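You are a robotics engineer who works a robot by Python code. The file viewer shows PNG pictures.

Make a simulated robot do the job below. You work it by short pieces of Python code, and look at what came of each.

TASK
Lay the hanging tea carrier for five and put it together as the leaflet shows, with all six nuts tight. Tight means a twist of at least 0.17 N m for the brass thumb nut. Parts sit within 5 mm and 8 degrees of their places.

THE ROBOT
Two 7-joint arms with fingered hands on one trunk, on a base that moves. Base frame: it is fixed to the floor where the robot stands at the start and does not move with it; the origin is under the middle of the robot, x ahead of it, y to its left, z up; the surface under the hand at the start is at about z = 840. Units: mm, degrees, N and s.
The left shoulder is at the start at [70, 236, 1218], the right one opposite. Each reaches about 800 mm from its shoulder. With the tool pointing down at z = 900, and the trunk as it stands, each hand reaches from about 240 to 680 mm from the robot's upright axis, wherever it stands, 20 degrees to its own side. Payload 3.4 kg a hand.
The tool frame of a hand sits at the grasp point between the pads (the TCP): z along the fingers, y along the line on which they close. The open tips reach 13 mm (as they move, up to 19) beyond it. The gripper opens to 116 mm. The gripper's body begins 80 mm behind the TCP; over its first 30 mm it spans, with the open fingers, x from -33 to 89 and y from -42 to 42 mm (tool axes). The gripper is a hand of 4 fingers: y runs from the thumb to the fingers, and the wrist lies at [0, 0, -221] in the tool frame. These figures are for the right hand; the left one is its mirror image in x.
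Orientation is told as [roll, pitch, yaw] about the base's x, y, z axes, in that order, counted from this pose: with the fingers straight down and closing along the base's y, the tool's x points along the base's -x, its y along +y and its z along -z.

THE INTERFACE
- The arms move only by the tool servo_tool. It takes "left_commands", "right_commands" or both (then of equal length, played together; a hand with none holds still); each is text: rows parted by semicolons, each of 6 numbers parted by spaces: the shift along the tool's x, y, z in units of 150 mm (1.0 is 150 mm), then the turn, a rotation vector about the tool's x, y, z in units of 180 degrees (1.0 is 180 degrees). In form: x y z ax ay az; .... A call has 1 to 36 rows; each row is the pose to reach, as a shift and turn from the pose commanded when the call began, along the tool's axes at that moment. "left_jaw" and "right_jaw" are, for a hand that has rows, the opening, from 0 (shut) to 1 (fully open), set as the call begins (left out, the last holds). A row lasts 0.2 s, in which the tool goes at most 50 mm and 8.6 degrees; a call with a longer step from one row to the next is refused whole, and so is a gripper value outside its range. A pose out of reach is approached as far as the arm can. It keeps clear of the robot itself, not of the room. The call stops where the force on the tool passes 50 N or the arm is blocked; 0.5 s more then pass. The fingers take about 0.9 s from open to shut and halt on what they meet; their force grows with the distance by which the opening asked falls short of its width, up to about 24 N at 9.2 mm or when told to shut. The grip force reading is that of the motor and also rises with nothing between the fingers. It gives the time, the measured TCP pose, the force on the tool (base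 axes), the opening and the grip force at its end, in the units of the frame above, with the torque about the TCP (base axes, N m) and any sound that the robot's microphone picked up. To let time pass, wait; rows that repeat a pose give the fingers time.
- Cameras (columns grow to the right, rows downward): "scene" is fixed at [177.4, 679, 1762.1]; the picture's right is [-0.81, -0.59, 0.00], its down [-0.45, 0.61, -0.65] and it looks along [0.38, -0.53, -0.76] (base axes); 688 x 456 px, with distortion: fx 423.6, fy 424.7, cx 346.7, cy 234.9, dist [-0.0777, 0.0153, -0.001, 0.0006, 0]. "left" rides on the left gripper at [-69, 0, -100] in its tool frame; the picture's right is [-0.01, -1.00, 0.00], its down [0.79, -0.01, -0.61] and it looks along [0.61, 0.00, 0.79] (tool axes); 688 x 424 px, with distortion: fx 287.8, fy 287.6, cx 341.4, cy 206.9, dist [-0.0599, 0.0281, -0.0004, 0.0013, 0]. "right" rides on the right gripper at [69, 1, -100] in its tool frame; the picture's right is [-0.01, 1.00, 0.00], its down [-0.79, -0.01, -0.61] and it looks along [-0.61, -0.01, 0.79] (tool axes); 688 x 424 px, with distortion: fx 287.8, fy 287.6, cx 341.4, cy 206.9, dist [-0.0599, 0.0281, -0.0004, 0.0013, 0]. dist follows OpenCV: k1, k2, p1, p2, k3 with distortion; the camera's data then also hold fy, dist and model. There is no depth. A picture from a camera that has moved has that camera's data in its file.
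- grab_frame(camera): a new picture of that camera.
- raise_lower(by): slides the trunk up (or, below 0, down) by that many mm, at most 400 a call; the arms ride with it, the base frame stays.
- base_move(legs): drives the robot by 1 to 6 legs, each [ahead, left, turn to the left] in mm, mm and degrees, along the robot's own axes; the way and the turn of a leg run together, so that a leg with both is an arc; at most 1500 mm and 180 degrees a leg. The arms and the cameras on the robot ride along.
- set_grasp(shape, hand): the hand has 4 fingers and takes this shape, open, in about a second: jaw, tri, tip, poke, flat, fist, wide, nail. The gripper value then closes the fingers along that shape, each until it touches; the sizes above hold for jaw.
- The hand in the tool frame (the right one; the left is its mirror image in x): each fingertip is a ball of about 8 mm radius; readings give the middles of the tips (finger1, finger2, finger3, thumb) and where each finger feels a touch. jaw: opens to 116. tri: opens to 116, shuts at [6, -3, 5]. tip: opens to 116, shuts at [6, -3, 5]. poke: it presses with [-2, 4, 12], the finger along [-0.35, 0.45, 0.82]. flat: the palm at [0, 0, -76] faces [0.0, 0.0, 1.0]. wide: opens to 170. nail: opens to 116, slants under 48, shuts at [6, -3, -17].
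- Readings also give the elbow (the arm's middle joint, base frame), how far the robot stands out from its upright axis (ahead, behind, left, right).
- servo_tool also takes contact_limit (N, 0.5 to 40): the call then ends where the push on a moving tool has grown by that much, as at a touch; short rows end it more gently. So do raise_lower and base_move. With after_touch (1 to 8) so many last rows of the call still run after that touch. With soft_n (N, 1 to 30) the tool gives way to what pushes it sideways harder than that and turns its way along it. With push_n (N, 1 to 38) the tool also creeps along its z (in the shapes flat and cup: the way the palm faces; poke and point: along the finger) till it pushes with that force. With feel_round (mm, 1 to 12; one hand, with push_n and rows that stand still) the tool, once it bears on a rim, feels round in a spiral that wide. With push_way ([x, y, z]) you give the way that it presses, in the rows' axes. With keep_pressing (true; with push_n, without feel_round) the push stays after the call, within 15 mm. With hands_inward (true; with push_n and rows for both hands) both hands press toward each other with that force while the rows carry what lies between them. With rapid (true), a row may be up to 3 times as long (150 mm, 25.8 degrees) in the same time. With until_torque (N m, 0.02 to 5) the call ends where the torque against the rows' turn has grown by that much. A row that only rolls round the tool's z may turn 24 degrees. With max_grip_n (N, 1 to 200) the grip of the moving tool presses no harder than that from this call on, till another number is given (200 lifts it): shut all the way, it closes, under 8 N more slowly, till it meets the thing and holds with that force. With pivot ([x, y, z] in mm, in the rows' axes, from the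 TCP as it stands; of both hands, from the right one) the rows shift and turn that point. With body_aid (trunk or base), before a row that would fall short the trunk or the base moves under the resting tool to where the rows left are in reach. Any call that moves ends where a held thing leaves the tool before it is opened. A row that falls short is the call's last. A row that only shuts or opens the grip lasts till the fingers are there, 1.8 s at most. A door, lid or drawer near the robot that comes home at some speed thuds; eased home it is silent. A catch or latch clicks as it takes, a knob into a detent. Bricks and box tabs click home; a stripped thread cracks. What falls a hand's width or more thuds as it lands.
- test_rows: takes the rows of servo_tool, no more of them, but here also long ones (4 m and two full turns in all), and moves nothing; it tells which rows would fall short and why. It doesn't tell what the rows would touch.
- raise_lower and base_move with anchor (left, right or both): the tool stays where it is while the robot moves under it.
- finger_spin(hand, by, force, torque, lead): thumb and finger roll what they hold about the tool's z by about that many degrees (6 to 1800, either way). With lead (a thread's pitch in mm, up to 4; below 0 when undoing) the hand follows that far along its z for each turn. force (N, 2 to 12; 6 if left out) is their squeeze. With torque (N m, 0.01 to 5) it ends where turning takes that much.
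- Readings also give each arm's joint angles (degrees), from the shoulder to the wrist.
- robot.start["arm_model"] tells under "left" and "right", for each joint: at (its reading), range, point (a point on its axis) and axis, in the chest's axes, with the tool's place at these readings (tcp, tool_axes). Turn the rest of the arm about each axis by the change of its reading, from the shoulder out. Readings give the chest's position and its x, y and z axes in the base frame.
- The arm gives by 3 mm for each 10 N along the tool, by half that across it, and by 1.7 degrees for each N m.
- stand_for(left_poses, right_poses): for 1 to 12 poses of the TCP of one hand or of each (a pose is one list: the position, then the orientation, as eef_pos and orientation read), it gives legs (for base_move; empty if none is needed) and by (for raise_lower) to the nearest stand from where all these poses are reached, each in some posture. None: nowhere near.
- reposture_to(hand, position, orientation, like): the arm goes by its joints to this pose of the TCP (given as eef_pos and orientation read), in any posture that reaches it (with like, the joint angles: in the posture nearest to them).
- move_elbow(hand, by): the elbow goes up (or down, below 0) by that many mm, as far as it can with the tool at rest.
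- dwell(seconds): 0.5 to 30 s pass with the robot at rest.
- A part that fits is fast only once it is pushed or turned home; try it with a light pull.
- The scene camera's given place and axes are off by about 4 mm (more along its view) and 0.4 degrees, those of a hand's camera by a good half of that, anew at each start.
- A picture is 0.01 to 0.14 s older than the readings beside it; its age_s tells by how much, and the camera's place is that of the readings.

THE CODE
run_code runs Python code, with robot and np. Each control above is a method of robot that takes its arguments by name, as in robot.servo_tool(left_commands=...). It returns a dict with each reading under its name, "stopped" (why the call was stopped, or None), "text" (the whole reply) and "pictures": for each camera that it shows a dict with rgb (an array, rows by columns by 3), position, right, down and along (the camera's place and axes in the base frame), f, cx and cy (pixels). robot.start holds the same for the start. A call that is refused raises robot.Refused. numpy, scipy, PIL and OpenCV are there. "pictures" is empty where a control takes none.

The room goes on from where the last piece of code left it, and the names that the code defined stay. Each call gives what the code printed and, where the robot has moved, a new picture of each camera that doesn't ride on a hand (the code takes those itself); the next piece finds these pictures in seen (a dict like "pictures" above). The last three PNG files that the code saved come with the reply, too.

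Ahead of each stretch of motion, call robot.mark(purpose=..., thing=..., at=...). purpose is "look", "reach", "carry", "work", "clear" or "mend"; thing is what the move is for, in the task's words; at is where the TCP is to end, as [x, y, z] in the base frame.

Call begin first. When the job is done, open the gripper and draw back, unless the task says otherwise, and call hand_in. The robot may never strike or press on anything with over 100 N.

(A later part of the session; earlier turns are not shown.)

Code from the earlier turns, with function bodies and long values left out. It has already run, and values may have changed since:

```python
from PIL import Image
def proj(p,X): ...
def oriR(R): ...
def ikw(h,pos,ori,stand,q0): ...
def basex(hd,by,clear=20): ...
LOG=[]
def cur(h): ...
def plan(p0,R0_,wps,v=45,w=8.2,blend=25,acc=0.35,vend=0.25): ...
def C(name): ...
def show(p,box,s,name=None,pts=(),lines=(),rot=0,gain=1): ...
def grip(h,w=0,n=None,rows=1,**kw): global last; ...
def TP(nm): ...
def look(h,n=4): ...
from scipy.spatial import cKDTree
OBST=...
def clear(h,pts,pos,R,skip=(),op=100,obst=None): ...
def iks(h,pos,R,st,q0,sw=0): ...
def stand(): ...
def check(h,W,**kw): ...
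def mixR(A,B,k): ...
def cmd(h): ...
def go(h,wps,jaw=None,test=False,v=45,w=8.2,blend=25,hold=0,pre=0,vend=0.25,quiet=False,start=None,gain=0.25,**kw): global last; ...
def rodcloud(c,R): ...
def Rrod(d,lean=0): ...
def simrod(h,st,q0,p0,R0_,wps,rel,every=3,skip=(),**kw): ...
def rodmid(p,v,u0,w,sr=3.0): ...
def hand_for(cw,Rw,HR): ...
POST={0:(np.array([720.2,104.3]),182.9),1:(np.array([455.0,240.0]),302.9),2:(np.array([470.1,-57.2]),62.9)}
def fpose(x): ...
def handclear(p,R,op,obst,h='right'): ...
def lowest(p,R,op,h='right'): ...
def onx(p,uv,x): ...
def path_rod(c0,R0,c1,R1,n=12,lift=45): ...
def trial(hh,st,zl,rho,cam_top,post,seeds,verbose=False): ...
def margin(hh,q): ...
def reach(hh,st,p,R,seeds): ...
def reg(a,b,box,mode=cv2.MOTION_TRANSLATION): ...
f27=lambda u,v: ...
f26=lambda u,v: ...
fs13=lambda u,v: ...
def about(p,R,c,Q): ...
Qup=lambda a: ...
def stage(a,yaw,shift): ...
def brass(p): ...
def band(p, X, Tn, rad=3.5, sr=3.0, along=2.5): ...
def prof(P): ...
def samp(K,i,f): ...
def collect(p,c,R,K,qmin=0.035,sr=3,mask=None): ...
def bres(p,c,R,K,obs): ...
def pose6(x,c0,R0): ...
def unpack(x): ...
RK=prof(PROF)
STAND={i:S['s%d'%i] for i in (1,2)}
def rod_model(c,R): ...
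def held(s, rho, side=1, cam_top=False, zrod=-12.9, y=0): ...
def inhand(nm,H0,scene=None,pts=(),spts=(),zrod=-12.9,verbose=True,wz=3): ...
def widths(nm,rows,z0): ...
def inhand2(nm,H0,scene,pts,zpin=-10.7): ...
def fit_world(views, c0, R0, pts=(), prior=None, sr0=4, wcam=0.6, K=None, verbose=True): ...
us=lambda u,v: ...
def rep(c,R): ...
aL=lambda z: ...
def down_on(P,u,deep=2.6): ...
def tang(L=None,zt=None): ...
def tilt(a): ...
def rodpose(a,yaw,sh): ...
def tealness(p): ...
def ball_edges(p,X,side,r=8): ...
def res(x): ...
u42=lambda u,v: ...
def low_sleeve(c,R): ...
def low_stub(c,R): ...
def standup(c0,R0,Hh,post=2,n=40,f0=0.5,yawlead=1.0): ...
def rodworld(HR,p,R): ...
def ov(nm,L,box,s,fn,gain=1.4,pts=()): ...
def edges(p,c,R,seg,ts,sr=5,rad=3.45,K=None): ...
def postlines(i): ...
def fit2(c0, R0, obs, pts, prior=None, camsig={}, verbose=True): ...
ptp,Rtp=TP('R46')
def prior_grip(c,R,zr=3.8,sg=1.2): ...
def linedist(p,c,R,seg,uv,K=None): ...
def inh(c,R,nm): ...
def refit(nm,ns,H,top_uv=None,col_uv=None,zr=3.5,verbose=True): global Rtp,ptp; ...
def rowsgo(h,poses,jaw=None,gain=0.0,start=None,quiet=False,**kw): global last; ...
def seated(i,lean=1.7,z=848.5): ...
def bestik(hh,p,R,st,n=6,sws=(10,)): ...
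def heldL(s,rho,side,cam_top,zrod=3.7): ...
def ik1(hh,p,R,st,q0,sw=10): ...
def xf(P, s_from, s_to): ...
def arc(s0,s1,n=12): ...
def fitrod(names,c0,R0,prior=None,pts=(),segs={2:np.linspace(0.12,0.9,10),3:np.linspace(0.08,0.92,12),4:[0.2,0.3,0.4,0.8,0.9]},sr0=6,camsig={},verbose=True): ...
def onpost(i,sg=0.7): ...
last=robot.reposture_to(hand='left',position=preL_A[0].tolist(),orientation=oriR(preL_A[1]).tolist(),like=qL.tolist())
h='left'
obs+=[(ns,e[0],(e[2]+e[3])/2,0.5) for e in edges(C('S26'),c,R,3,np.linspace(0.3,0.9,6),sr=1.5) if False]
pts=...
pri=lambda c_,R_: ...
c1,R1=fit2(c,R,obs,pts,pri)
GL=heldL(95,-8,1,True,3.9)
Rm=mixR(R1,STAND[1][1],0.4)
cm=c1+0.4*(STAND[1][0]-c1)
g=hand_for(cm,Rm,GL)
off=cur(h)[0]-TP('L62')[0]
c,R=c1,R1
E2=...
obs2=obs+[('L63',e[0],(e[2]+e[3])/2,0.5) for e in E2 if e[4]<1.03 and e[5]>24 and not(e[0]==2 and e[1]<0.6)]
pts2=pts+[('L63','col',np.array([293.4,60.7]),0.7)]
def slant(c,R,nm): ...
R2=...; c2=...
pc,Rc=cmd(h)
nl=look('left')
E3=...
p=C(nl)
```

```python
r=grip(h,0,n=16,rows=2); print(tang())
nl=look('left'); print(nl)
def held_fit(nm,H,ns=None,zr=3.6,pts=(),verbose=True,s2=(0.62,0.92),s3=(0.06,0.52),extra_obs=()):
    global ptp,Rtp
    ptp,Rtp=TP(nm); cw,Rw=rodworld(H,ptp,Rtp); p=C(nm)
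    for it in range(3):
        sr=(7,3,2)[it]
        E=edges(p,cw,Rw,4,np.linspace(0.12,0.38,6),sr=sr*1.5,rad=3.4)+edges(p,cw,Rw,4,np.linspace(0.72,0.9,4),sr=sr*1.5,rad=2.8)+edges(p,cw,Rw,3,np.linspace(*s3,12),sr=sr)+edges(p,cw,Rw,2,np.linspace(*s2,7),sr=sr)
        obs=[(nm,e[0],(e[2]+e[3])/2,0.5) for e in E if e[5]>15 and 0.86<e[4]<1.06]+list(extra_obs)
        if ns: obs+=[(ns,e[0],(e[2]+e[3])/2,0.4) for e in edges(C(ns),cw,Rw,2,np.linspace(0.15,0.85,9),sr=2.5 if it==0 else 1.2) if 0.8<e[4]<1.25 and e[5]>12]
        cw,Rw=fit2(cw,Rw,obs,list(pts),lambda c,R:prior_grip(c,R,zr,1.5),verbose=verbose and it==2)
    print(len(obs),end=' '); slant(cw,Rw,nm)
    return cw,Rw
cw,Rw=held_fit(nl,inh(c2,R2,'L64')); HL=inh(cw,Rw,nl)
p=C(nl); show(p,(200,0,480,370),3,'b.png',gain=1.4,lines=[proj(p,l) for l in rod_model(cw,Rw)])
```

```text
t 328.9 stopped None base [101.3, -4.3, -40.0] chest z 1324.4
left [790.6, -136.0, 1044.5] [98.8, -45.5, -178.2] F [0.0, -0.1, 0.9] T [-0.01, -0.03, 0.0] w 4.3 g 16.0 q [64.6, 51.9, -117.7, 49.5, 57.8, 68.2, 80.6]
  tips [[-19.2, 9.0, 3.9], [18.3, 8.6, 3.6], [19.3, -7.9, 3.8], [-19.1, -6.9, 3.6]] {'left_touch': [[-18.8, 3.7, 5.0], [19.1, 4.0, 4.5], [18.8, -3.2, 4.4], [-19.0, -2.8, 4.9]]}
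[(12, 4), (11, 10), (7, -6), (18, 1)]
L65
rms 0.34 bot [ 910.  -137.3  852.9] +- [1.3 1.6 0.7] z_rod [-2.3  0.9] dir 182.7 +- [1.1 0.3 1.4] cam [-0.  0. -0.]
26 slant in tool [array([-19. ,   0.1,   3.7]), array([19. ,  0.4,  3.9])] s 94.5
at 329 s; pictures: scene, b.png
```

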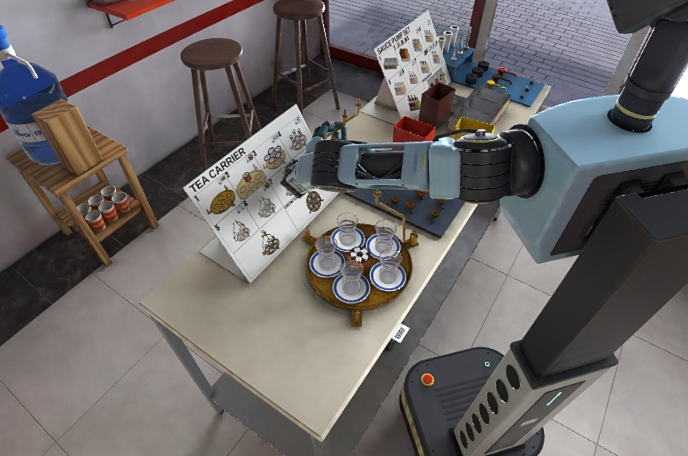

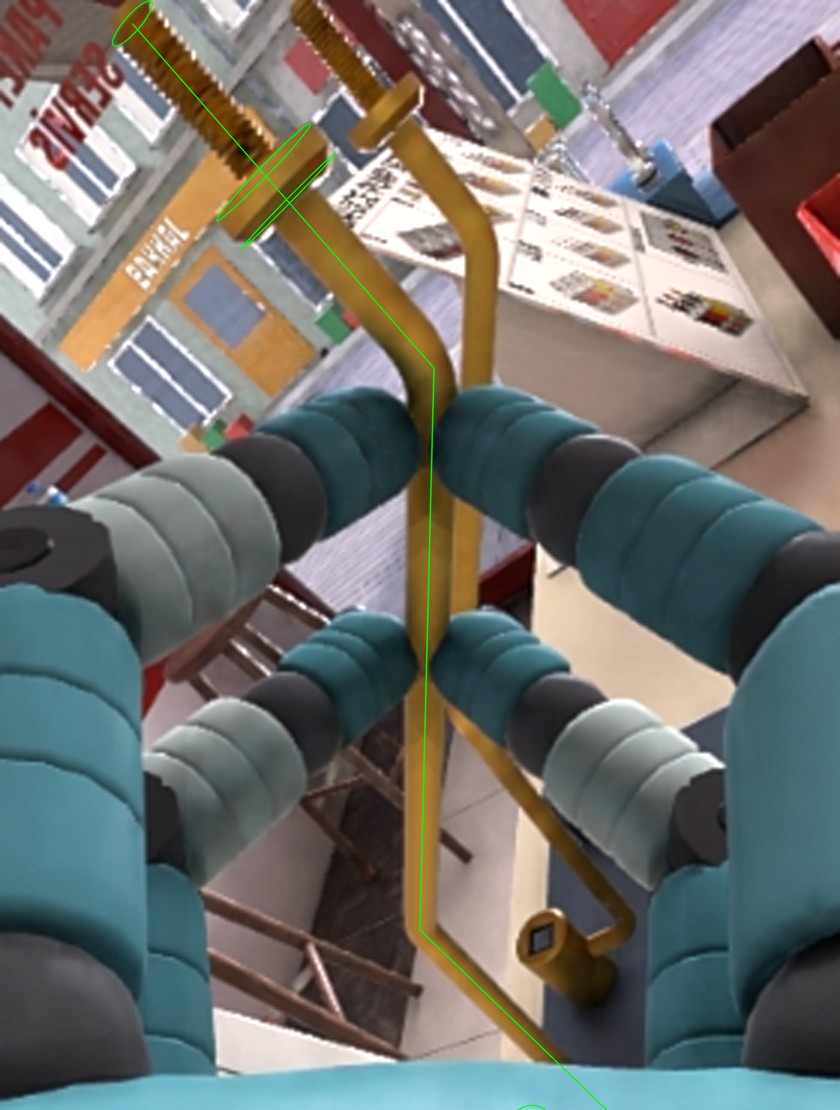

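```python
def touches(hh,n=12):
    T_=[];F_=[]
    for i in range(n):
        r=robot.grab_frame(camera=hh)
        if hh+'_touch' not in r: print(list(r.keys())); return
        if all(t is not None for t in r[hh+'_touch']): T_.append(r[hh+'_touch']); F_.append(r[hh+'_fingertips'])
    T_=np.array(T_);F_=np.array(F_); d=(T_-F_).mean(0)
    print(len(T_),'tips',F_.mean(0).round(1).tolist(),'touch',T_.mean(0).round(1).tolist(),'sd',T_.std(0).mean().round(2),'ang z',np.degrees(np.arctan2(d[:,2],abs(d[:,1]))).round(),'ang x',np.degrees(np.arctan2(d[:,0],abs(d[:,1]))).round())
touches('left')
```

```text
['stopped', 'text', 'taken', 'pictures']
at 329 s; pictures: none, as the robot has not moved
```

```python
last=robot.dwell(seconds=0.5); print(tang(),last['left_touch'],last['left_fingertips'])
```

```text
[(9, 3), (16, 19), (10, -1), (12, -3)] [[-19.0, 4.8, 4.6], [19.7, 4.5, 4.8], [19.2, -2.4, 4.8], [-19.1, -3.0, 5.4]] [[-19.2, 9.0, 3.9], [18.3, 8.6, 3.6], [19.3, -7.9, 3.8], [-18.8, -8.4, 4.3]]
at 329 s; pictures: scene
```

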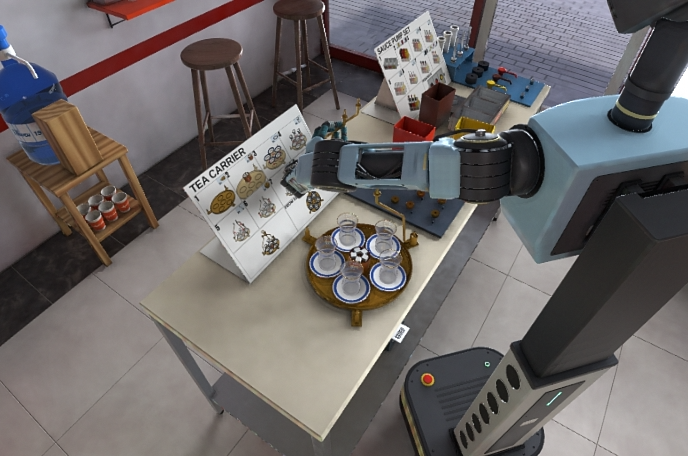

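```python
pc,Rc=cmd(h); p_before=cur(h)[0]
r=rowsgo(h,[(pc,Rc),(pc+Rc@[0,0,1.2],Rc),(pc+Rc@[0,0,2.1],Rc)],jaw=12)
print(Rc.T@(cur(h)[0]-p_before))
r=grip(h,0,n=16,rows=2); print(tang()); print(Rc.T@(cur(h)[0]-p_before))
```

```text
t 331.2 stopped None base [101.3, -4.3, -40.0] chest z 1324.4
left [792.6, -137.5, 1045.8] [98.8, -45.6, -178.2] F [-0.3, 0.0, -0.3] T [0.04, 0.05, 0.01] w 12.1 g 0.1 q [64.7, 51.6, -117.6, 49.2, 57.7, 68.2, 80.8]
  err [ 1.1  -0.56  0.52]
[0.44 2.03 1.9 ]
t 332.4 stopped None base [101.3, -4.3, -40.0] chest z 1324.4
left [792.6, -137.4, 1046.2] [98.8, -45.4, -178.2] F [-0.8, 0.5, -0.8] T [-0.02, -0.04, 0.0] w 4.6 g 15.7 q [64.7, 51.7, -117.6, 49.3, 57.7, 68.1, 80.8]
  tips [[-18.3, 8.8, 3.3], [19.4, 8.9, 4.1], [18.6, -9.0, 4.3], [-18.7, -8.2, 3.6]] {'left_touch': [[-18.5, 4.0, 3.5], [19.6, 3.8, 4.1], [19.6, -3.0, 4.4], [-18.9, -3.3, 4.0]]}
[(2, -2), (0, 2), (1, 9), (5, -2)]
[0.16 2.33 1.85]
at 332 s; pictures: scene
```

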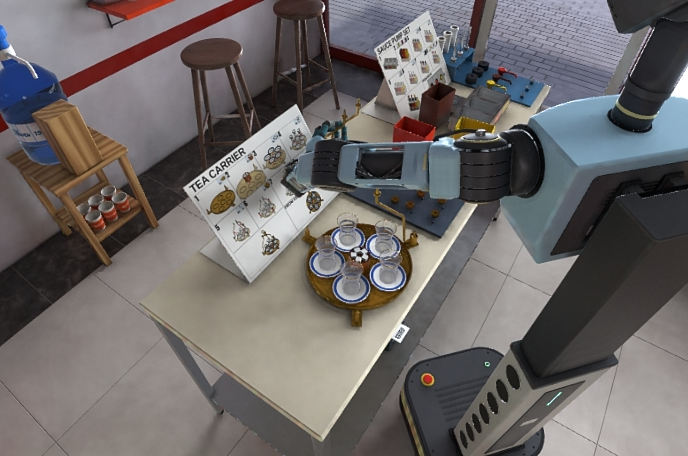

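```python
nl=look('left'); print(nl)
cw,Rw=held_fit(nl,HL,zr=3.0); HL=inh(cw,Rw,nl)
rel=(rodcloud(cw,Rw)-TP(nl)[0])@TP(nl)[1]
st=stand(); B2=(114,-370,52,st[3])
over=hand_for([*POST[1][0],1012],Rrod(POST[1][1]),HL); carryL=xf(over,B2,st); print(over[0],carryL[0],oriR(carryL[1]))
p0,R0_=cmd(h); W1=[(p0+[0,0,50],R0_)]
W2=[(p0+[-60,-4,125],R0_),(p0+[-150,-50,160],mixR(R0_,carryL[1],0.25)),carryL]
q=simrod(h,st,np.array(last['left_joint angles']),p0,R0_,W1+W2,rel,every=2,skip=('rod1',),v=22,w=4,blend=25)
for s in arc(st,B2,13):
    Pw=xf(carryL,st,s); q_,e,pts=ikw(h,*Pw,s,q); X=Pw[0]+rel@Pw[1].T
    dm=min((int(cKDTree(O).query(X)[0].min()-6),k) for k,O in OBST.items() if k!='rod1')
    Pr=xf(cur('right'),st,s); qr,e,ptr=ikw('right',*Pr,s,np.array(last['right_joint angles']))
    print(np.round(s[:3]),round(basex(s[2],s[1])),Pw[0].round(),clear(h,pts,*Pw,op=6,skip=('rod1',))[0],dm,'| right',Pr[0].round(),clear('right',ptr,*Pr,op=24,skip=('rod1',))[0])
simrod(h,B2,q,*over,[hand_for(*seated(1,0),HL)],rel,every=1,skip=('rod1',))
```

```text
L66
rms 0.31 bot [ 910.6 -135.7  853.1] +- [1.7 2.  0.7] z_rod [-2.1  0.5] dir 183.0 +- [1.2 0.4 1.4] cam [-0.  0. -0.]
26 slant in tool [array([-19. ,  -0.3,   3.2]), array([19. , -0.1,  3. ])] s 94.9
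[ 512.56  145.31 1208.83] [ 602.39 -420.6  1208.83] [  98.05  -47.54 -149.68]
0 [ 792. -137. 1053.] -178 [ 37.  53. -60.  52.  16.  57.  94.] e 0.0 [(23, 'leaf1', 'wrist'), (29, 'leaf1s', 'wrist')] rod (31, 'leaf1s') (7, 'own', 'dist')
2 [ 790. -137. 1089.] -178 [ 37.  59. -59.  62.  17.  52.  96.] e 0.0 [(42, 'leaf1', 'wrist'), (48, 'leaf1s', 'wrist')] rod (32, 'leaf1') (7, 'own', 'dist')
4 [ 768. -138. 1124.] -178 [ 31.  66. -52.  77.  18.  44.  96.] e 0.0 [(51, 'rod2', 'dist'), (79, 'leaf1', 'wrist')] rod (33, 'leaf1') (7, 'own', 'dist')
6 [ 742. -140. 1157.] -178 [ 22.  72. -43.  90.  20.  38.  95.] e 0.0 [(63, 'rod2', 'dist'), (105, 'P2', 'fore')] rod (26, 'leaf1s') (7, 'own', 'dist')
8 [ 708. -153. 1179.] -176 [ 15.  76. -36. 102.  31.  29.  85.] e 0.1 [(80, 'rod2', 'dist'), (86, 'P2', 'fore')] rod (34, 'leaf1') (7, 'own', 'dist')
10 [ 673. -171. 1193.] -173 [  8.  77. -30. 114.  51.  21.  63.] e 0.0 [(52, 'P2', 'wrist'), (104, 'rod2', 'dist')] rod (38, 'rod2') (7, 'own', 'dist')
12 [ 642. -195. 1205.] -170 [ 25.  78. -49. 122.  90.  21.  25.] e 0.0 [(38, 'P2', 'wrist'), (130, 'rod2', 'dist')] rod (32, 'rod2') (7, 'own', 'dist')
14 [ 633. -237. 1206.] -167 [ 53.  72. -77. 122. 117.  28.  -1.] e 0.0 [(48, 'P2', 'fore'), (138, 'rod2', 'dist')] rod (27, 'rod2') (7, 'own', 'dist')
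16 [ 626. -279. 1207.] -163 [ 67.  62. -92. 119. 131.  38. -12.] e 0.0 [(59, 'P2', 'fore'), (148, 'rod2', 'prox')] rod (46, 'rod2') (7, 'own', 'dist')
18 [ 619. -320. 1207.] -159 [ 72.  52. -96. 115. 140.  47. -18.] e 0.0 [(73, 'P2', 'fore'), (163, 'rod2', 'prox')] rod (59, 'red') (6, 'own', 'dist')
20 [ 612. -362. 1208.] -155 [ 75.  41. -98. 108. 146.  54. -22.] e 0.0 [(87, 'P2', 'fore'), (175, 'red', 'prox')] rod (35, 'red') (6, 'own', 'dist')
22 [ 605. -403. 1209.] -151 [ 77.  30. -99. 100. 151.  59. -24.] e 0.3 [(85, 'P2', 'elbow'), (177, 'red', 'prox')] rod (30, 'red') (6, 'own', 'dist')
24 [ 602. -421. 1209.] -150 [ 76.  26. -98.  95. 153.  61. -25.] e 0.1 [(83, 'P2', 'elbow'), (179, 'red', 'prox')] rod (31, 'red') (6, 'own', 'dist')
[101.  -4. -40.] 103 [ 602. -421. 1209.] (83, 'P2', 'elbow') (31, 'red') | right [ 118. -531. 1164.] (357, 'yellow', 'dist')
[ 79. -30. -32.] 107 [ 632. -376. 1209.] (79, 'P2', 'elbow') (39, 'red') | right [ 166. -550. 1164.] (314, 'yellow', 'dist')
[ 61. -59. -25.] 113 [ 654. -328. 1209.] (89, 'P2', 'elbow') (49, 'rod2') | right [ 216. -562. 1164.] (272, 'yellow', 'dist')
[ 47. -90. -17.] 121 [ 671. -277. 1209.] (97, 'P2', 'fore') (36, 'rod2') | right [ 268. -568. 1164.] (232, 'yellow', 'dist')
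[  37. -122.   -9.] 132 [ 680. -225. 1209.] (103, 'rod2', 'dist') (62, 'rod2') | right [ 319. -567. 1164.] (197, 'yellow', 'dist')
[  31. -156.   -2.] 146 [ 682. -172. 1209.] (109, 'rod2', 'dist') (96, 'leaf1') | right [ 370. -559. 1164.] (169, 'yellow', 'dist')
[  30. -190.    6.] 147 [ 678. -119. 1209.] (119, 'P2', 'fore') (97, 'g2') | right [ 420. -544. 1164.] (155, 'yellow', 'dist')
[  33. -224.   14.] 136 [ 666.  -67. 1209.] (100, 'P2', 'back') (73, 'g2') | right [ 467. -522. 1164.] (151, 'yellow', 'prox')
[  41. -257.   21.] 128 [ 647.  -17. 1209.] (72, 'P2', 'back') (71, 'g2') | right [ 511. -495. 1164.] (150, 'yellow', 'prox')
[  54. -288.   29.] 121 [ 622.   30. 1209.] (54, 'P2', 'back') (70, 'g4') | right [ 551. -462. 1164.] (149, 'yellow', 'prox')
[  70. -318.   37.] 118 [ 591.   73. 1209.] (46, 'P2', 'prox') (70, 'g5') | right [ 586. -424. 1164.] (150, 'yellow', 'prox')
[  90. -346.   44.] 116 [ 554.  112. 1209.] (36, 'P2', 'prox') (70, 'g5') | right [ 616. -381. 1164.] (151, 'red', 'prox')
[ 114. -370.   52.] 118 [ 513.  145. 1209.] (59, 'P2', 'prox') (86, 'g5') | right [ 640. -335. 1164.] (150, 'red', 'prox')
0 [ 513.  145. 1194.] -58 [ 75.  25. -99.  94. 151.  61. -23.] e 0.0 [(50, 'P2', 'prox'), (197, 'g3', 'prox')] rod (75, 'g5') (6, 'own', 'dist')
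1 [ 513.  145. 1164.] -58 [  72.   24. -100.   90.  146.   61.  -19.] e 0.0 [(29, 'P2', 'prox'), (168, 'g3', 'prox')] rod (52, 'g5') (6, 'own', 'dist')
2 [ 513.  145. 1122.] -58 [  68.   21. -102.   84.  141.   61.  -14.] e 0.0 [(13, 'P2', 'prox'), (125, 'g3', 'prox')] rod (26, 'g5') (6, 'own', 'dist')
3 [ 513.  145. 1081.] -58 [  64.   18. -104.   77.  136.   61.   -9.] e 0.0 [(17, 'P2', 'prox'), (85, 'g3', 'prox')] rod (21, 'g5') (6, 'own', 'dist')
4 [ 513.  145. 1056.] -58 [  62.   16. -105.   72.  133.   60.   -5.] e 0.0 [(26, 'P2', 'prox'), (60, 'g3', 'prox')] rod (17, 'g5') (6, 'own', 'dist')
5 [ 513.  145. 1045.] -58 [  61.   15. -106.   69.  132.   60.   -3.] e 0.3 [(31, 'P2', 'prox'), (49, 'g3', 'prox')] rod (16, 'g5') (6, 'own', 'dist')
at 332 s; pictures: none, as the robot has not moved
```

```python
over=hand_for([POST[1][0][0]-35,POST[1][0][1]+50,1015],Rrod(POST[1][1]-6),HL); carryL=xf(over,B2,st); print(over[0],carryL[0],oriR(carryL[1]))
W2=[(p0+[-55,-8,115],R0_),(p0+[-165,-35,160],mixR(R0_,carryL[1],0.2)),carryL]
q=simrod(h,st,np.array(last['left_joint angles']),p0,R0_,W1+W2,rel,every=3,skip=('rod1',),v=22,w=4,blend=25)
for s in arc(st,B2,13):
    Pw=xf(carryL,st,s); q_,e,pts=ikw(h,*Pw,s,q); X=Pw[0]+rel@Pw[1].T
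    dm=min((int(cKDTree(O).query(X)[0].min()-6),k) for k,O in OBST.items() if k!='rod1')
    print(Pw[0].round(),clear(h,pts,*Pw,op=6,skip=('rod1',))[0],dm)
robot.mark(purpose='carry',thing='second carrier arm to its tray post',at=hand_for(*seated(1,0),HL)[0].round().tolist())
r=go(h,[(p0+[-1,0,42],R0_)],v=6,contact_limit=4,gain=0); print(tang())
nl=look('left'); print(nl); cw,Rw=held_fit(nl,HL,zr=3.0); HL2=inh(cw,Rw,nl); print(HL[0],HL2[0])
p=C(nl); show(p,(200,0,480,370),3,'b.png',gain=1.4,lines=[proj(p,l) for l in rod_model(cw,Rw)])
```

```text
[ 467.35  189.82 1211.83] [ 648.44 -376.97 1211.83] [  98.05  -47.54 -155.68]
0 [ 792. -137. 1053.] -178 [ 37.  53. -60.  52.  16.  57.  94.] e 0.0 [(23, 'leaf1', 'wrist'), (29, 'leaf1s', 'wrist')] rod (31, 'leaf1s') (7, 'own', 'dist')
3 [ 780. -139. 1109.] -178 [ 35.  63. -58.  70.  19.  48.  95.] e 0.0 [(51, 'rod2', 'dist'), (61, 'leaf1', 'wrist')] rod (33, 'leaf1') (7, 'own', 'dist')
6 [ 736. -145. 1157.] -178 [ 22.  72. -43.  91.  22.  36.  93.] e 0.0 [(60, 'rod2', 'dist'), (100, 'P2', 'fore')] rod (30, 'leaf1s') (7, 'own', 'dist')
9 [ 678. -159. 1184.] -176 [  4.  77. -27. 110.  39.  25.  75.] e 0.0 [(58, 'P2', 'wrist'), (100, 'rod2', 'dist')] rod (45, 'rod2') (7, 'own', 'dist')
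12 [ 629. -186. 1205.] -172 [ 10.  79. -35. 124.  81.  20.  32.] e 0.1 [(30, 'P2', 'wrist'), (142, 'rod2', 'dist')] rod (42, 'rod2') (7, 'own', 'dist')
15 [ 635. -251. 1208.] -167 [ 58.  69. -81. 120. 119.  29.  -2.] e 0.0 [(53, 'P2', 'fore'), (139, 'rod2', 'prox')] rod (29, 'rod2') (7, 'own', 'dist')
18 [ 642. -316. 1210.] -161 [ 71.  54. -93. 112. 136.  39. -14.] e 0.0 [(74, 'P2', 'fore'), (146, 'rod2', 'prox')] rod (64, 'red') (6, 'own', 'dist')
21 [ 648. -372. 1212.] -156 [ 75.  41. -96. 101. 145.  46. -18.] e 0.0 [(91, 'P2', 'fore'), (159, 'rod2', 'back')] rod (40, 'red') (6, 'own', 'dist')
22 [ 648. -377. 1212.] -156 [ 75.  40. -96. 100. 145.  46. -19.] e 0.1 [(93, 'P2', 'fore'), (161, 'rod2', 'back')] rod (39, 'red') (6, 'own', 'dist')
[ 648. -377. 1212.] (93, 'P2', 'fore') (39, 'red')
[ 671. -327. 1212.] (80, 'P2', 'fore') (49, 'rod2')
[ 687. -274. 1212.] (74, 'P2', 'fore') (5, 'rod2')
[ 696. -219. 1212.] (73, 'P2', 'fore') (39, 'rod2')
[ 697. -164. 1212.] (75, 'P2', 'fore') (65, 'leaf1')
[ 691. -109. 1212.] (68, 'P2', 'wrist') (79, 'leaf1')
[ 678.  -55. 1212.] (61, 'P2', 'wrist') (94, 'g2')
[ 658.   -4. 1212.] (46, 'P2', 'back') (86, 'g2')
[ 631.   45. 1212.] (43, 'P2', 'back') (73, 'g4')
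[ 598.   89. 1212.] (43, 'P2', 'prox') (74, 'g4')
[ 559.  128. 1212.] (48, 'P2', 'prox') (78, 'g5')
[ 515.  162. 1212.] (78, 'P2', 'prox') (94, 'g5')
[ 467.  190. 1212.] (112, 'P2', 'prox') (128, 'g5')
t 334.9 stopped None base [101.3, -4.3, -40.0] chest z 1324.4
left [790.7, -137.1, 1086.1] [98.6, -45.6, -178.1] F [-0.2, 0.2, -1.7] T [0.02, 0.07, 0.02] w 4.6 g 15.5 q [71.5, 59.3, -117.2, 61.4, 54.3, 62.0, 80.8]
  err [ 0.2  -0.16 -1.18]
[(1, -11), (-21, -17), (-2, 0), (-2, -4)]
L67
rms 0.38 bot [ 906.2 -133.2  891.3] +- [1.4 1.6 0.7] z_rod [-1.3  0. ] dir 183.2 +- [1.1 0.3 1.5] cam [-0.  0. -0.]
25 slant in tool [array([-19. ,  -0.4,   3.3]), array([19. , -0.6,  2.8])] s 95.5
[220.   -50.93  -5.21] [219.95 -53.47  -7.31]
at 335 s; pictures: scene, b.png
```

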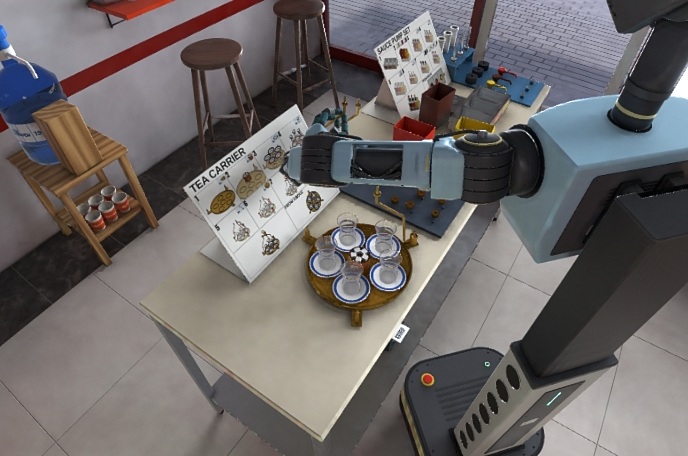

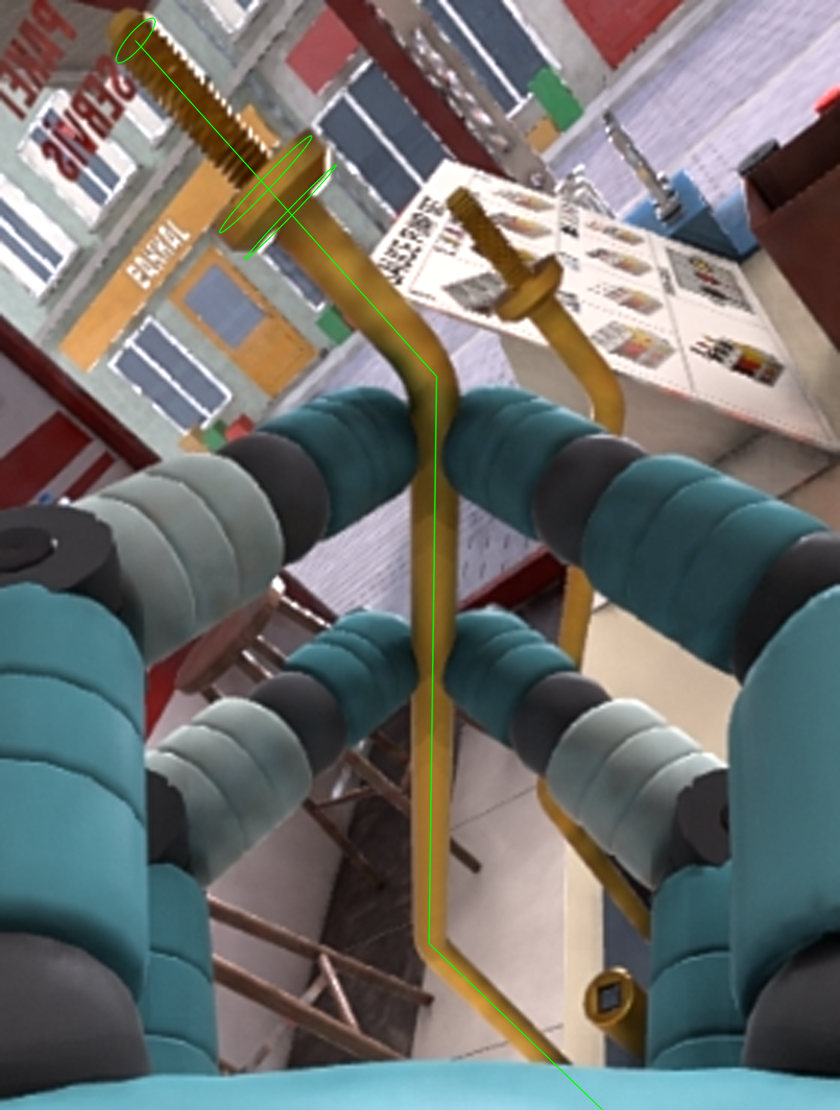

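```python
HL=HL2; rel=(rodcloud(cw,Rw)-TP(nl)[0])@TP(nl)[1]; p0,R0_=cmd(h); q0=np.array(last['left_joint angles'])
TREE={k:cKDTree(O) for k,O in OBST.items()}
def pathclear(hh,poses,stands,q,rel=None,skip=(),op=6,sw=None):
    best=(999,);bestr=(999,);m=999
    for P,s in zip(poses,stands):
        q,e,pts=ikw(hh,*P,s,q) if sw is None else iks(hh,*P,s,q,sw); m=min(m,margin(hh,q).min() if e<2 else -1)
        c=clear(hh,pts,*P,op=op,skip=skip)[0]; best=min(best,c+(P[0].round().tolist(),))
        if rel is not None:
            X=P[0]+rel@P[1].T; bestr=min(bestr,min((int(cKDTree(O).query(X)[0].min()-6),k) for k,O in OBST.items() if k not in skip)+(P[0].round().tolist(),))
    return best,bestr,round(m),q
for dx,dy,da,z in [(0,0,0,1015),(-40,10,0,1020),(-45,15,4,1022),(-60,30,0,1022),(-30,0,0,1025)]:
    over=hand_for([POST[1][0][0]+dx,POST[1][0][1]+dy,z],Rrod(POST[1][1]+da),HL); carryL=xf(over,B2,st)
    W2=[(p0+[-55,-8,80],R0_),(p0+[-170,-30,130],mixR(R0_,carryL[1],0.2)),carryL]
    pos,rot=plan(p0,R0_,W2,v=12,w=2); a=pathclear(h,list(zip(pos,rot)),[st]*len(pos),q0,rel,('rod1',))
    S=arc(st,B2,40); b=pathclear(h,[xf(carryL,st,s) for s in S],S,a[3],rel,('rod1',))
    print((dx,dy,da,z),carryL[0].round(),a[:3],'\n      ',b[:3])
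```

```text
(0, 0, 0, 1015) [ 602. -421. 1212.] ((31, 'P2', 'wrist', [622.0, -175.0, 1216.0]), (28, 'leaf1', [735.0, -145.0, 1164.0]), 10) 
       ((39, 'P2', 'prox', [563.0, 103.0, 1212.0]), (31, 'rod2', [667.0, -289.0, 1212.0]), 10)
(-40, 10, 0, 1020) [ 614. -381. 1217.] ((31, 'P2', 'wrist', [623.0, -173.0, 1216.0]), (28, 'leaf1', [736.0, -145.0, 1163.0]), 11) 
       ((43, 'P2', 'prox', [549.0, 99.0, 1217.0]), (32, 'rod2', [653.0, -294.0, 1217.0]), 11)
(-45, 15, 4, 1022) [ 623. -383. 1219.] ((30, 'P2', 'wrist', [623.0, -174.0, 1216.0]), (28, 'leaf1', [735.0, -145.0, 1164.0]), 9) 
       ((45, 'P2', 'prox', [553.0, 108.0, 1219.0]), (28, 'rod2', [662.0, -294.0, 1219.0]), 9)
(-60, 30, 0, 1022) [ 634. -362. 1219.] ((32, 'P2', 'wrist', [623.0, -176.0, 1216.0]), (28, 'leaf1', [735.0, -145.0, 1164.0]), 12) 
       ((45, 'P2', 'prox', [559.0, 102.0, 1219.0]), (19, 'rod2', [664.0, -286.0, 1219.0]), 12)
(-30, 0, 0, 1025) [ 603. -391. 1222.] ((31, 'P2', 'wrist', [624.0, -173.0, 1216.0]), (28, 'leaf1', [736.0, -145.0, 1163.0]), 9) 
       ((48, 'P2', 'prox', [545.0, 98.0, 1222.0]), (36, 'rod2', [650.0, -291.0, 1222.0]), 9)
at 335 s; pictures: none, as the robot has not moved
```

```python
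over=hand_for([POST[1][0][0]-32,POST[1][0][1]+4,1024],Rrod(POST[1][1]-2),HL); carryL=xf(over,B2,st)
W2=[(p0+[-55,-12,80],R0_),(p0+[-168,-36,132],mixR(R0_,carryL[1],0.2)),carryL]
pos,rot=plan(p0,R0_,W2,v=17,w=2.5); print(len(pos),pathclear(h,list(zip(pos,rot)),[st]*len(pos),q0,rel,('rod1',))[:3])
check(h,W2,v=17,w=2.5)
r=go(h,W2,v=17,w=2.5,gain=0); print(tang(),last['left_elbow'])
nl=look('left'); print(nl); cw,Rw=held_fit(nl,HL,zr=3.0); HL2=inh(cw,Rw,nl); print(HL[0],HL2[0])
S=arc(stand(),B2,40); print(pathclear(h,[xf(cur(h),stand(),s) for s in S],S,np.array(last['left_joint angles']),(rodcloud(cw,Rw)-TP(nl)[0])@TP(nl)[1],('rod1',))[:3])
p=C(nl); show(p,(0,0,688,424),2,'b.png',gain=1.3,lines=[proj(p,l) for l in rod_model(cw,Rw)])
```

```text
28 ((36, 'P2', 'wrist', [629.0, -175.0, 1216.0]), (31, 'leaf1s', [787.0, -138.0, 1092.0]), 11)
t 340.4 stopped stopped in row 26 (left hand): the held thing left the tool; the commanded pose is now the measured one base [101.3, -4.4, -40.0] chest z 1321.3
left [608.7, -335.5, 1218.8] [99.0, -46.6, -157.9] F [0.2, 0.8, 0.0] T [0.0, 0.02, -0.03] w 3.6 g 16.1 q [84.7, 47.0, -107.5, 115.1, 145.6, 54.4, -16.1]
  >> heard: thud
  err [0. 0. 0.]
None [578.9, 141.2, 1291.9]
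L68
rms 0.73 bot [ 729.6 -308.3 1029.1] +- [9.8 3.4 1. ] z_rod [-7.  9.] dir 212.7 +- [3.  2.9 3.6] cam [-0.  0. -0.]
10 slant in tool [array([-19. ,   1.2,   2.7]), array([19. ,  2.1,  3.5])] s 94.9
[219.95 -53.47  -7.31] [220.87 -45.02  13.25]
((51, 'P2', 'prox', [537.0, 74.0, 1219.0]), (21, 'rod2', [633.0, -266.0, 1219.0]), 18)
at 341 s; pictures: scene, b.png
```

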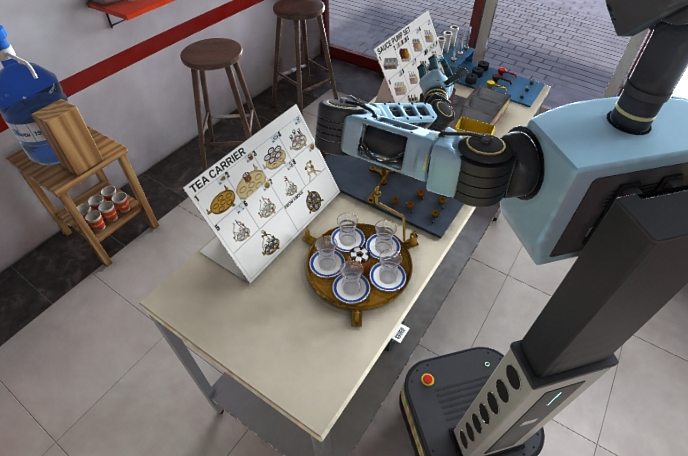

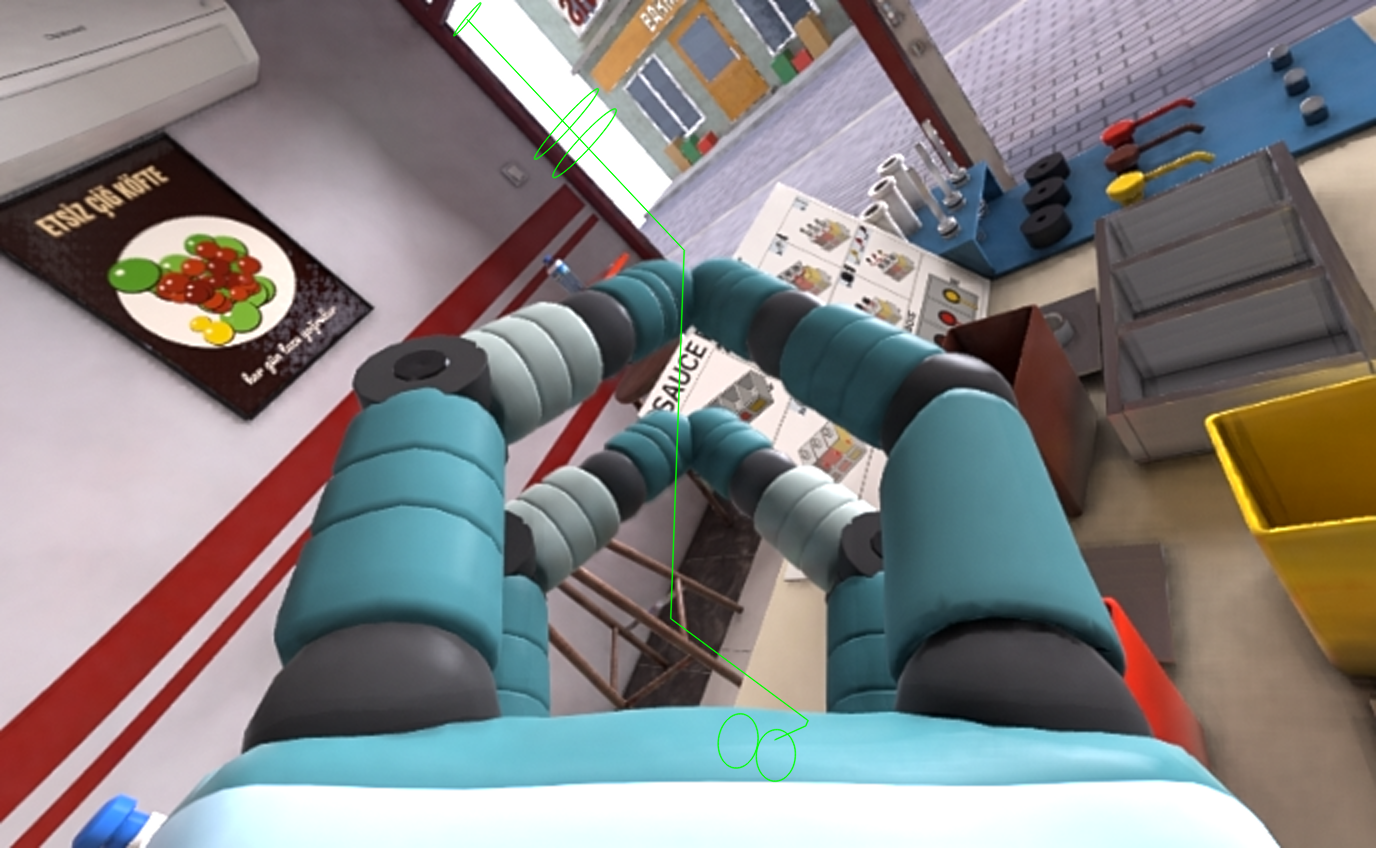

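```python
print(LOG[-1][-1500:])
ns=look('scene'); nr=look('right'); print(ns,nr)
show(C(ns),(310,100,490,250),7,'a.png',gain=1.5)
show(C(nr),(0,0,688,424),2,'b.png',gain=1.3)
```

```text
time: 340.4
left_eef_pos: [608.7, -335.5, 1218.8]
left_orientation: [99.0, -46.6, -157.9]
left_ft_force: [0.2, 0.8, 0.0]
left_wrist_torque: [0.0, 0.02, -0.03]
left_grip_width: 3.6
left_finger_force: 16.1
left_shape: jaw
left_fingertips: [[-18.4, 4.2, 2.4], [18.5, 3.0, 2.0], [19.3, -5.0, 3.2], [-19.4, -6.6, 2.7]]
left_joint angles: [84.7, 47.0, -107.5, 115.1, 145.6, 54.4, -16.1]
left_elbow: [578.9, 141.2, 1291.9]
right_eef_pos: [117.2, -530.7, 1164.5]
right_orientation: [-59.0, -42.6, 69.3]
right_ft_force: [-0.6, 0.1, -0.6]
right_wrist_torque: [-0.02, -0.03, 0.01]
right_grip_width: 24.5
right_finger_force: 0.0
right_shape: jaw
right_fingertips: [[19.3, 19.8, 4.5], [-19.5, 19.9, 4.3], [-18.9, -20.0, 4.8], [19.2, -20.5, 4.8]]
right_joint angles: [73.9, 130.1, -96.6, 123.4, -12.1, 44.8, -51.6]
right_elbow: [-261.0, -306.3, 1360.8]
left joints allow a turn about the tool's z of: [180.0, -260.0]
trunk travel left (down, up): [-828.0, 112.0]
robot x, y, heading: [101.3, -4.4, -40.0]
stands out: [625.0, 263.0, 485.0, 581.0]
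chest position: [99.5, -6.2, 1321.3]
chest axes: [[0.7649, -0.6441, -0.0014], [0.6441, 0.7649, 0.0006], [0.0006, -0.0014, 1.0]]
heard: thud
stopped in row 26 (left hand): the held thing left the tool; the commanded pose is now the measured one
S29 R51
at 341 s; pictures: a.png, b.png
```

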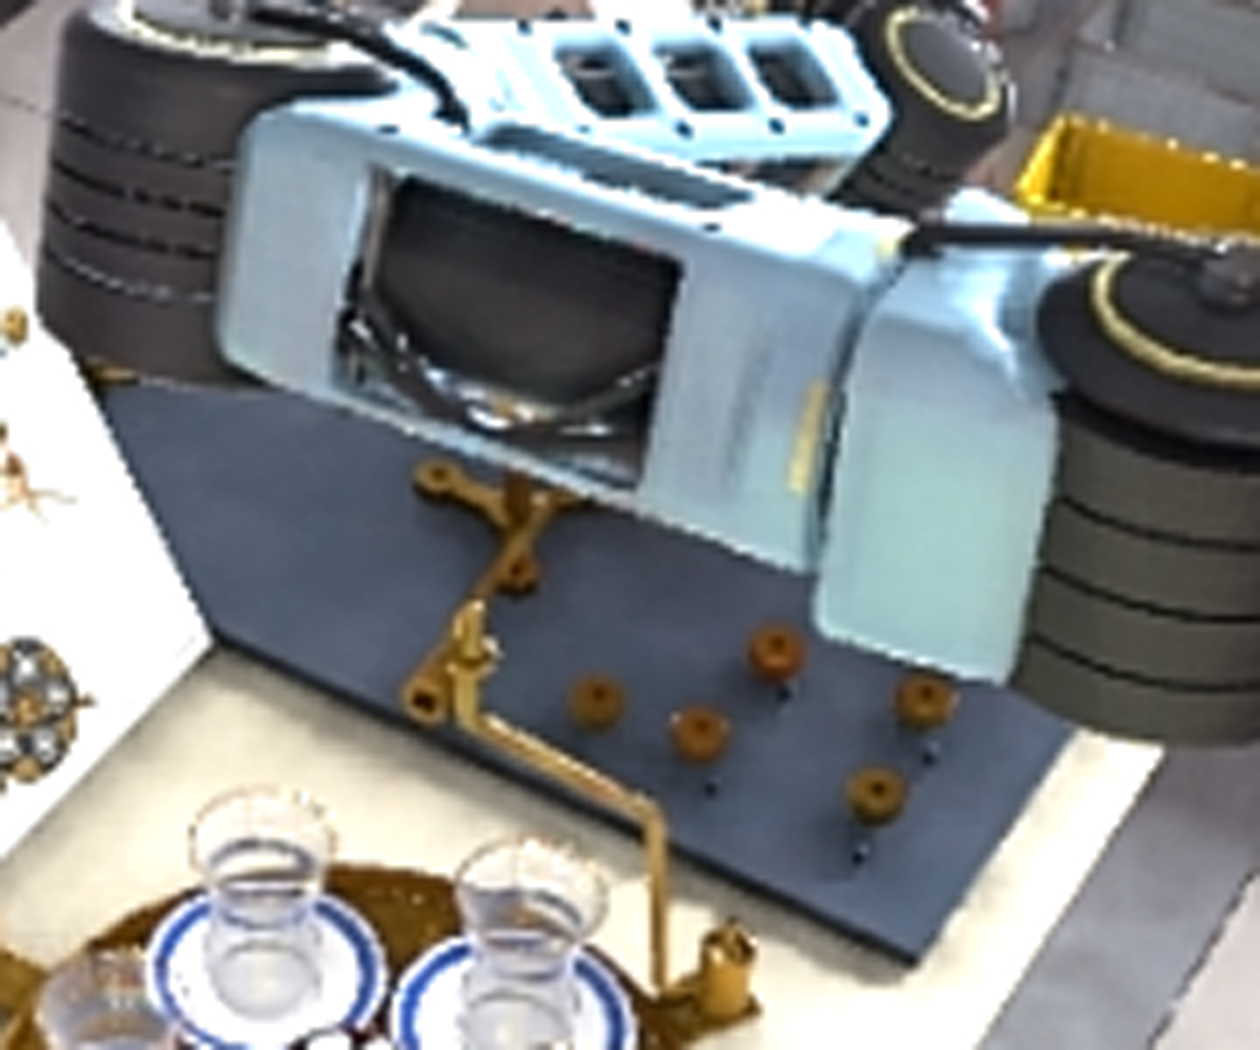

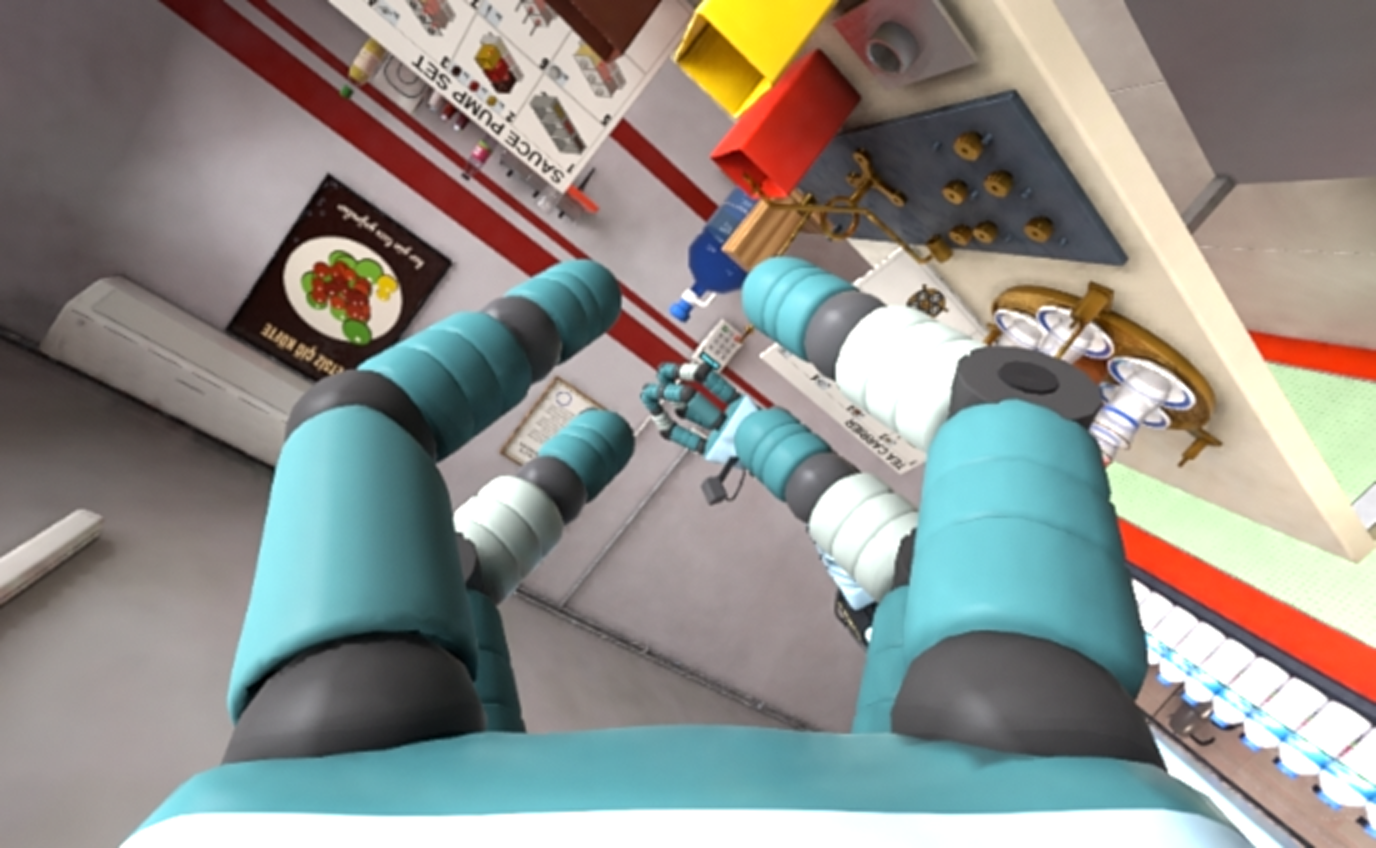

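```python
nr2=look('right',8); print(nr2)
p=C(nr2); L=rod_model(*STAND[2])
im=show(p,(340,20,540,150),8,None,gain=1.6); Image.fromarray(im).rotate(0).save('a.png')
show(p,(340,20,540,150),8,'b.png',gain=1.6,lines=[proj(p,l) for l in L]+[proj(p,OBST['hub'])[::2],proj(p,OBST['red'])[::7]][:1])
```

```text
R52
at 341 s; pictures: a.png, b.png
```

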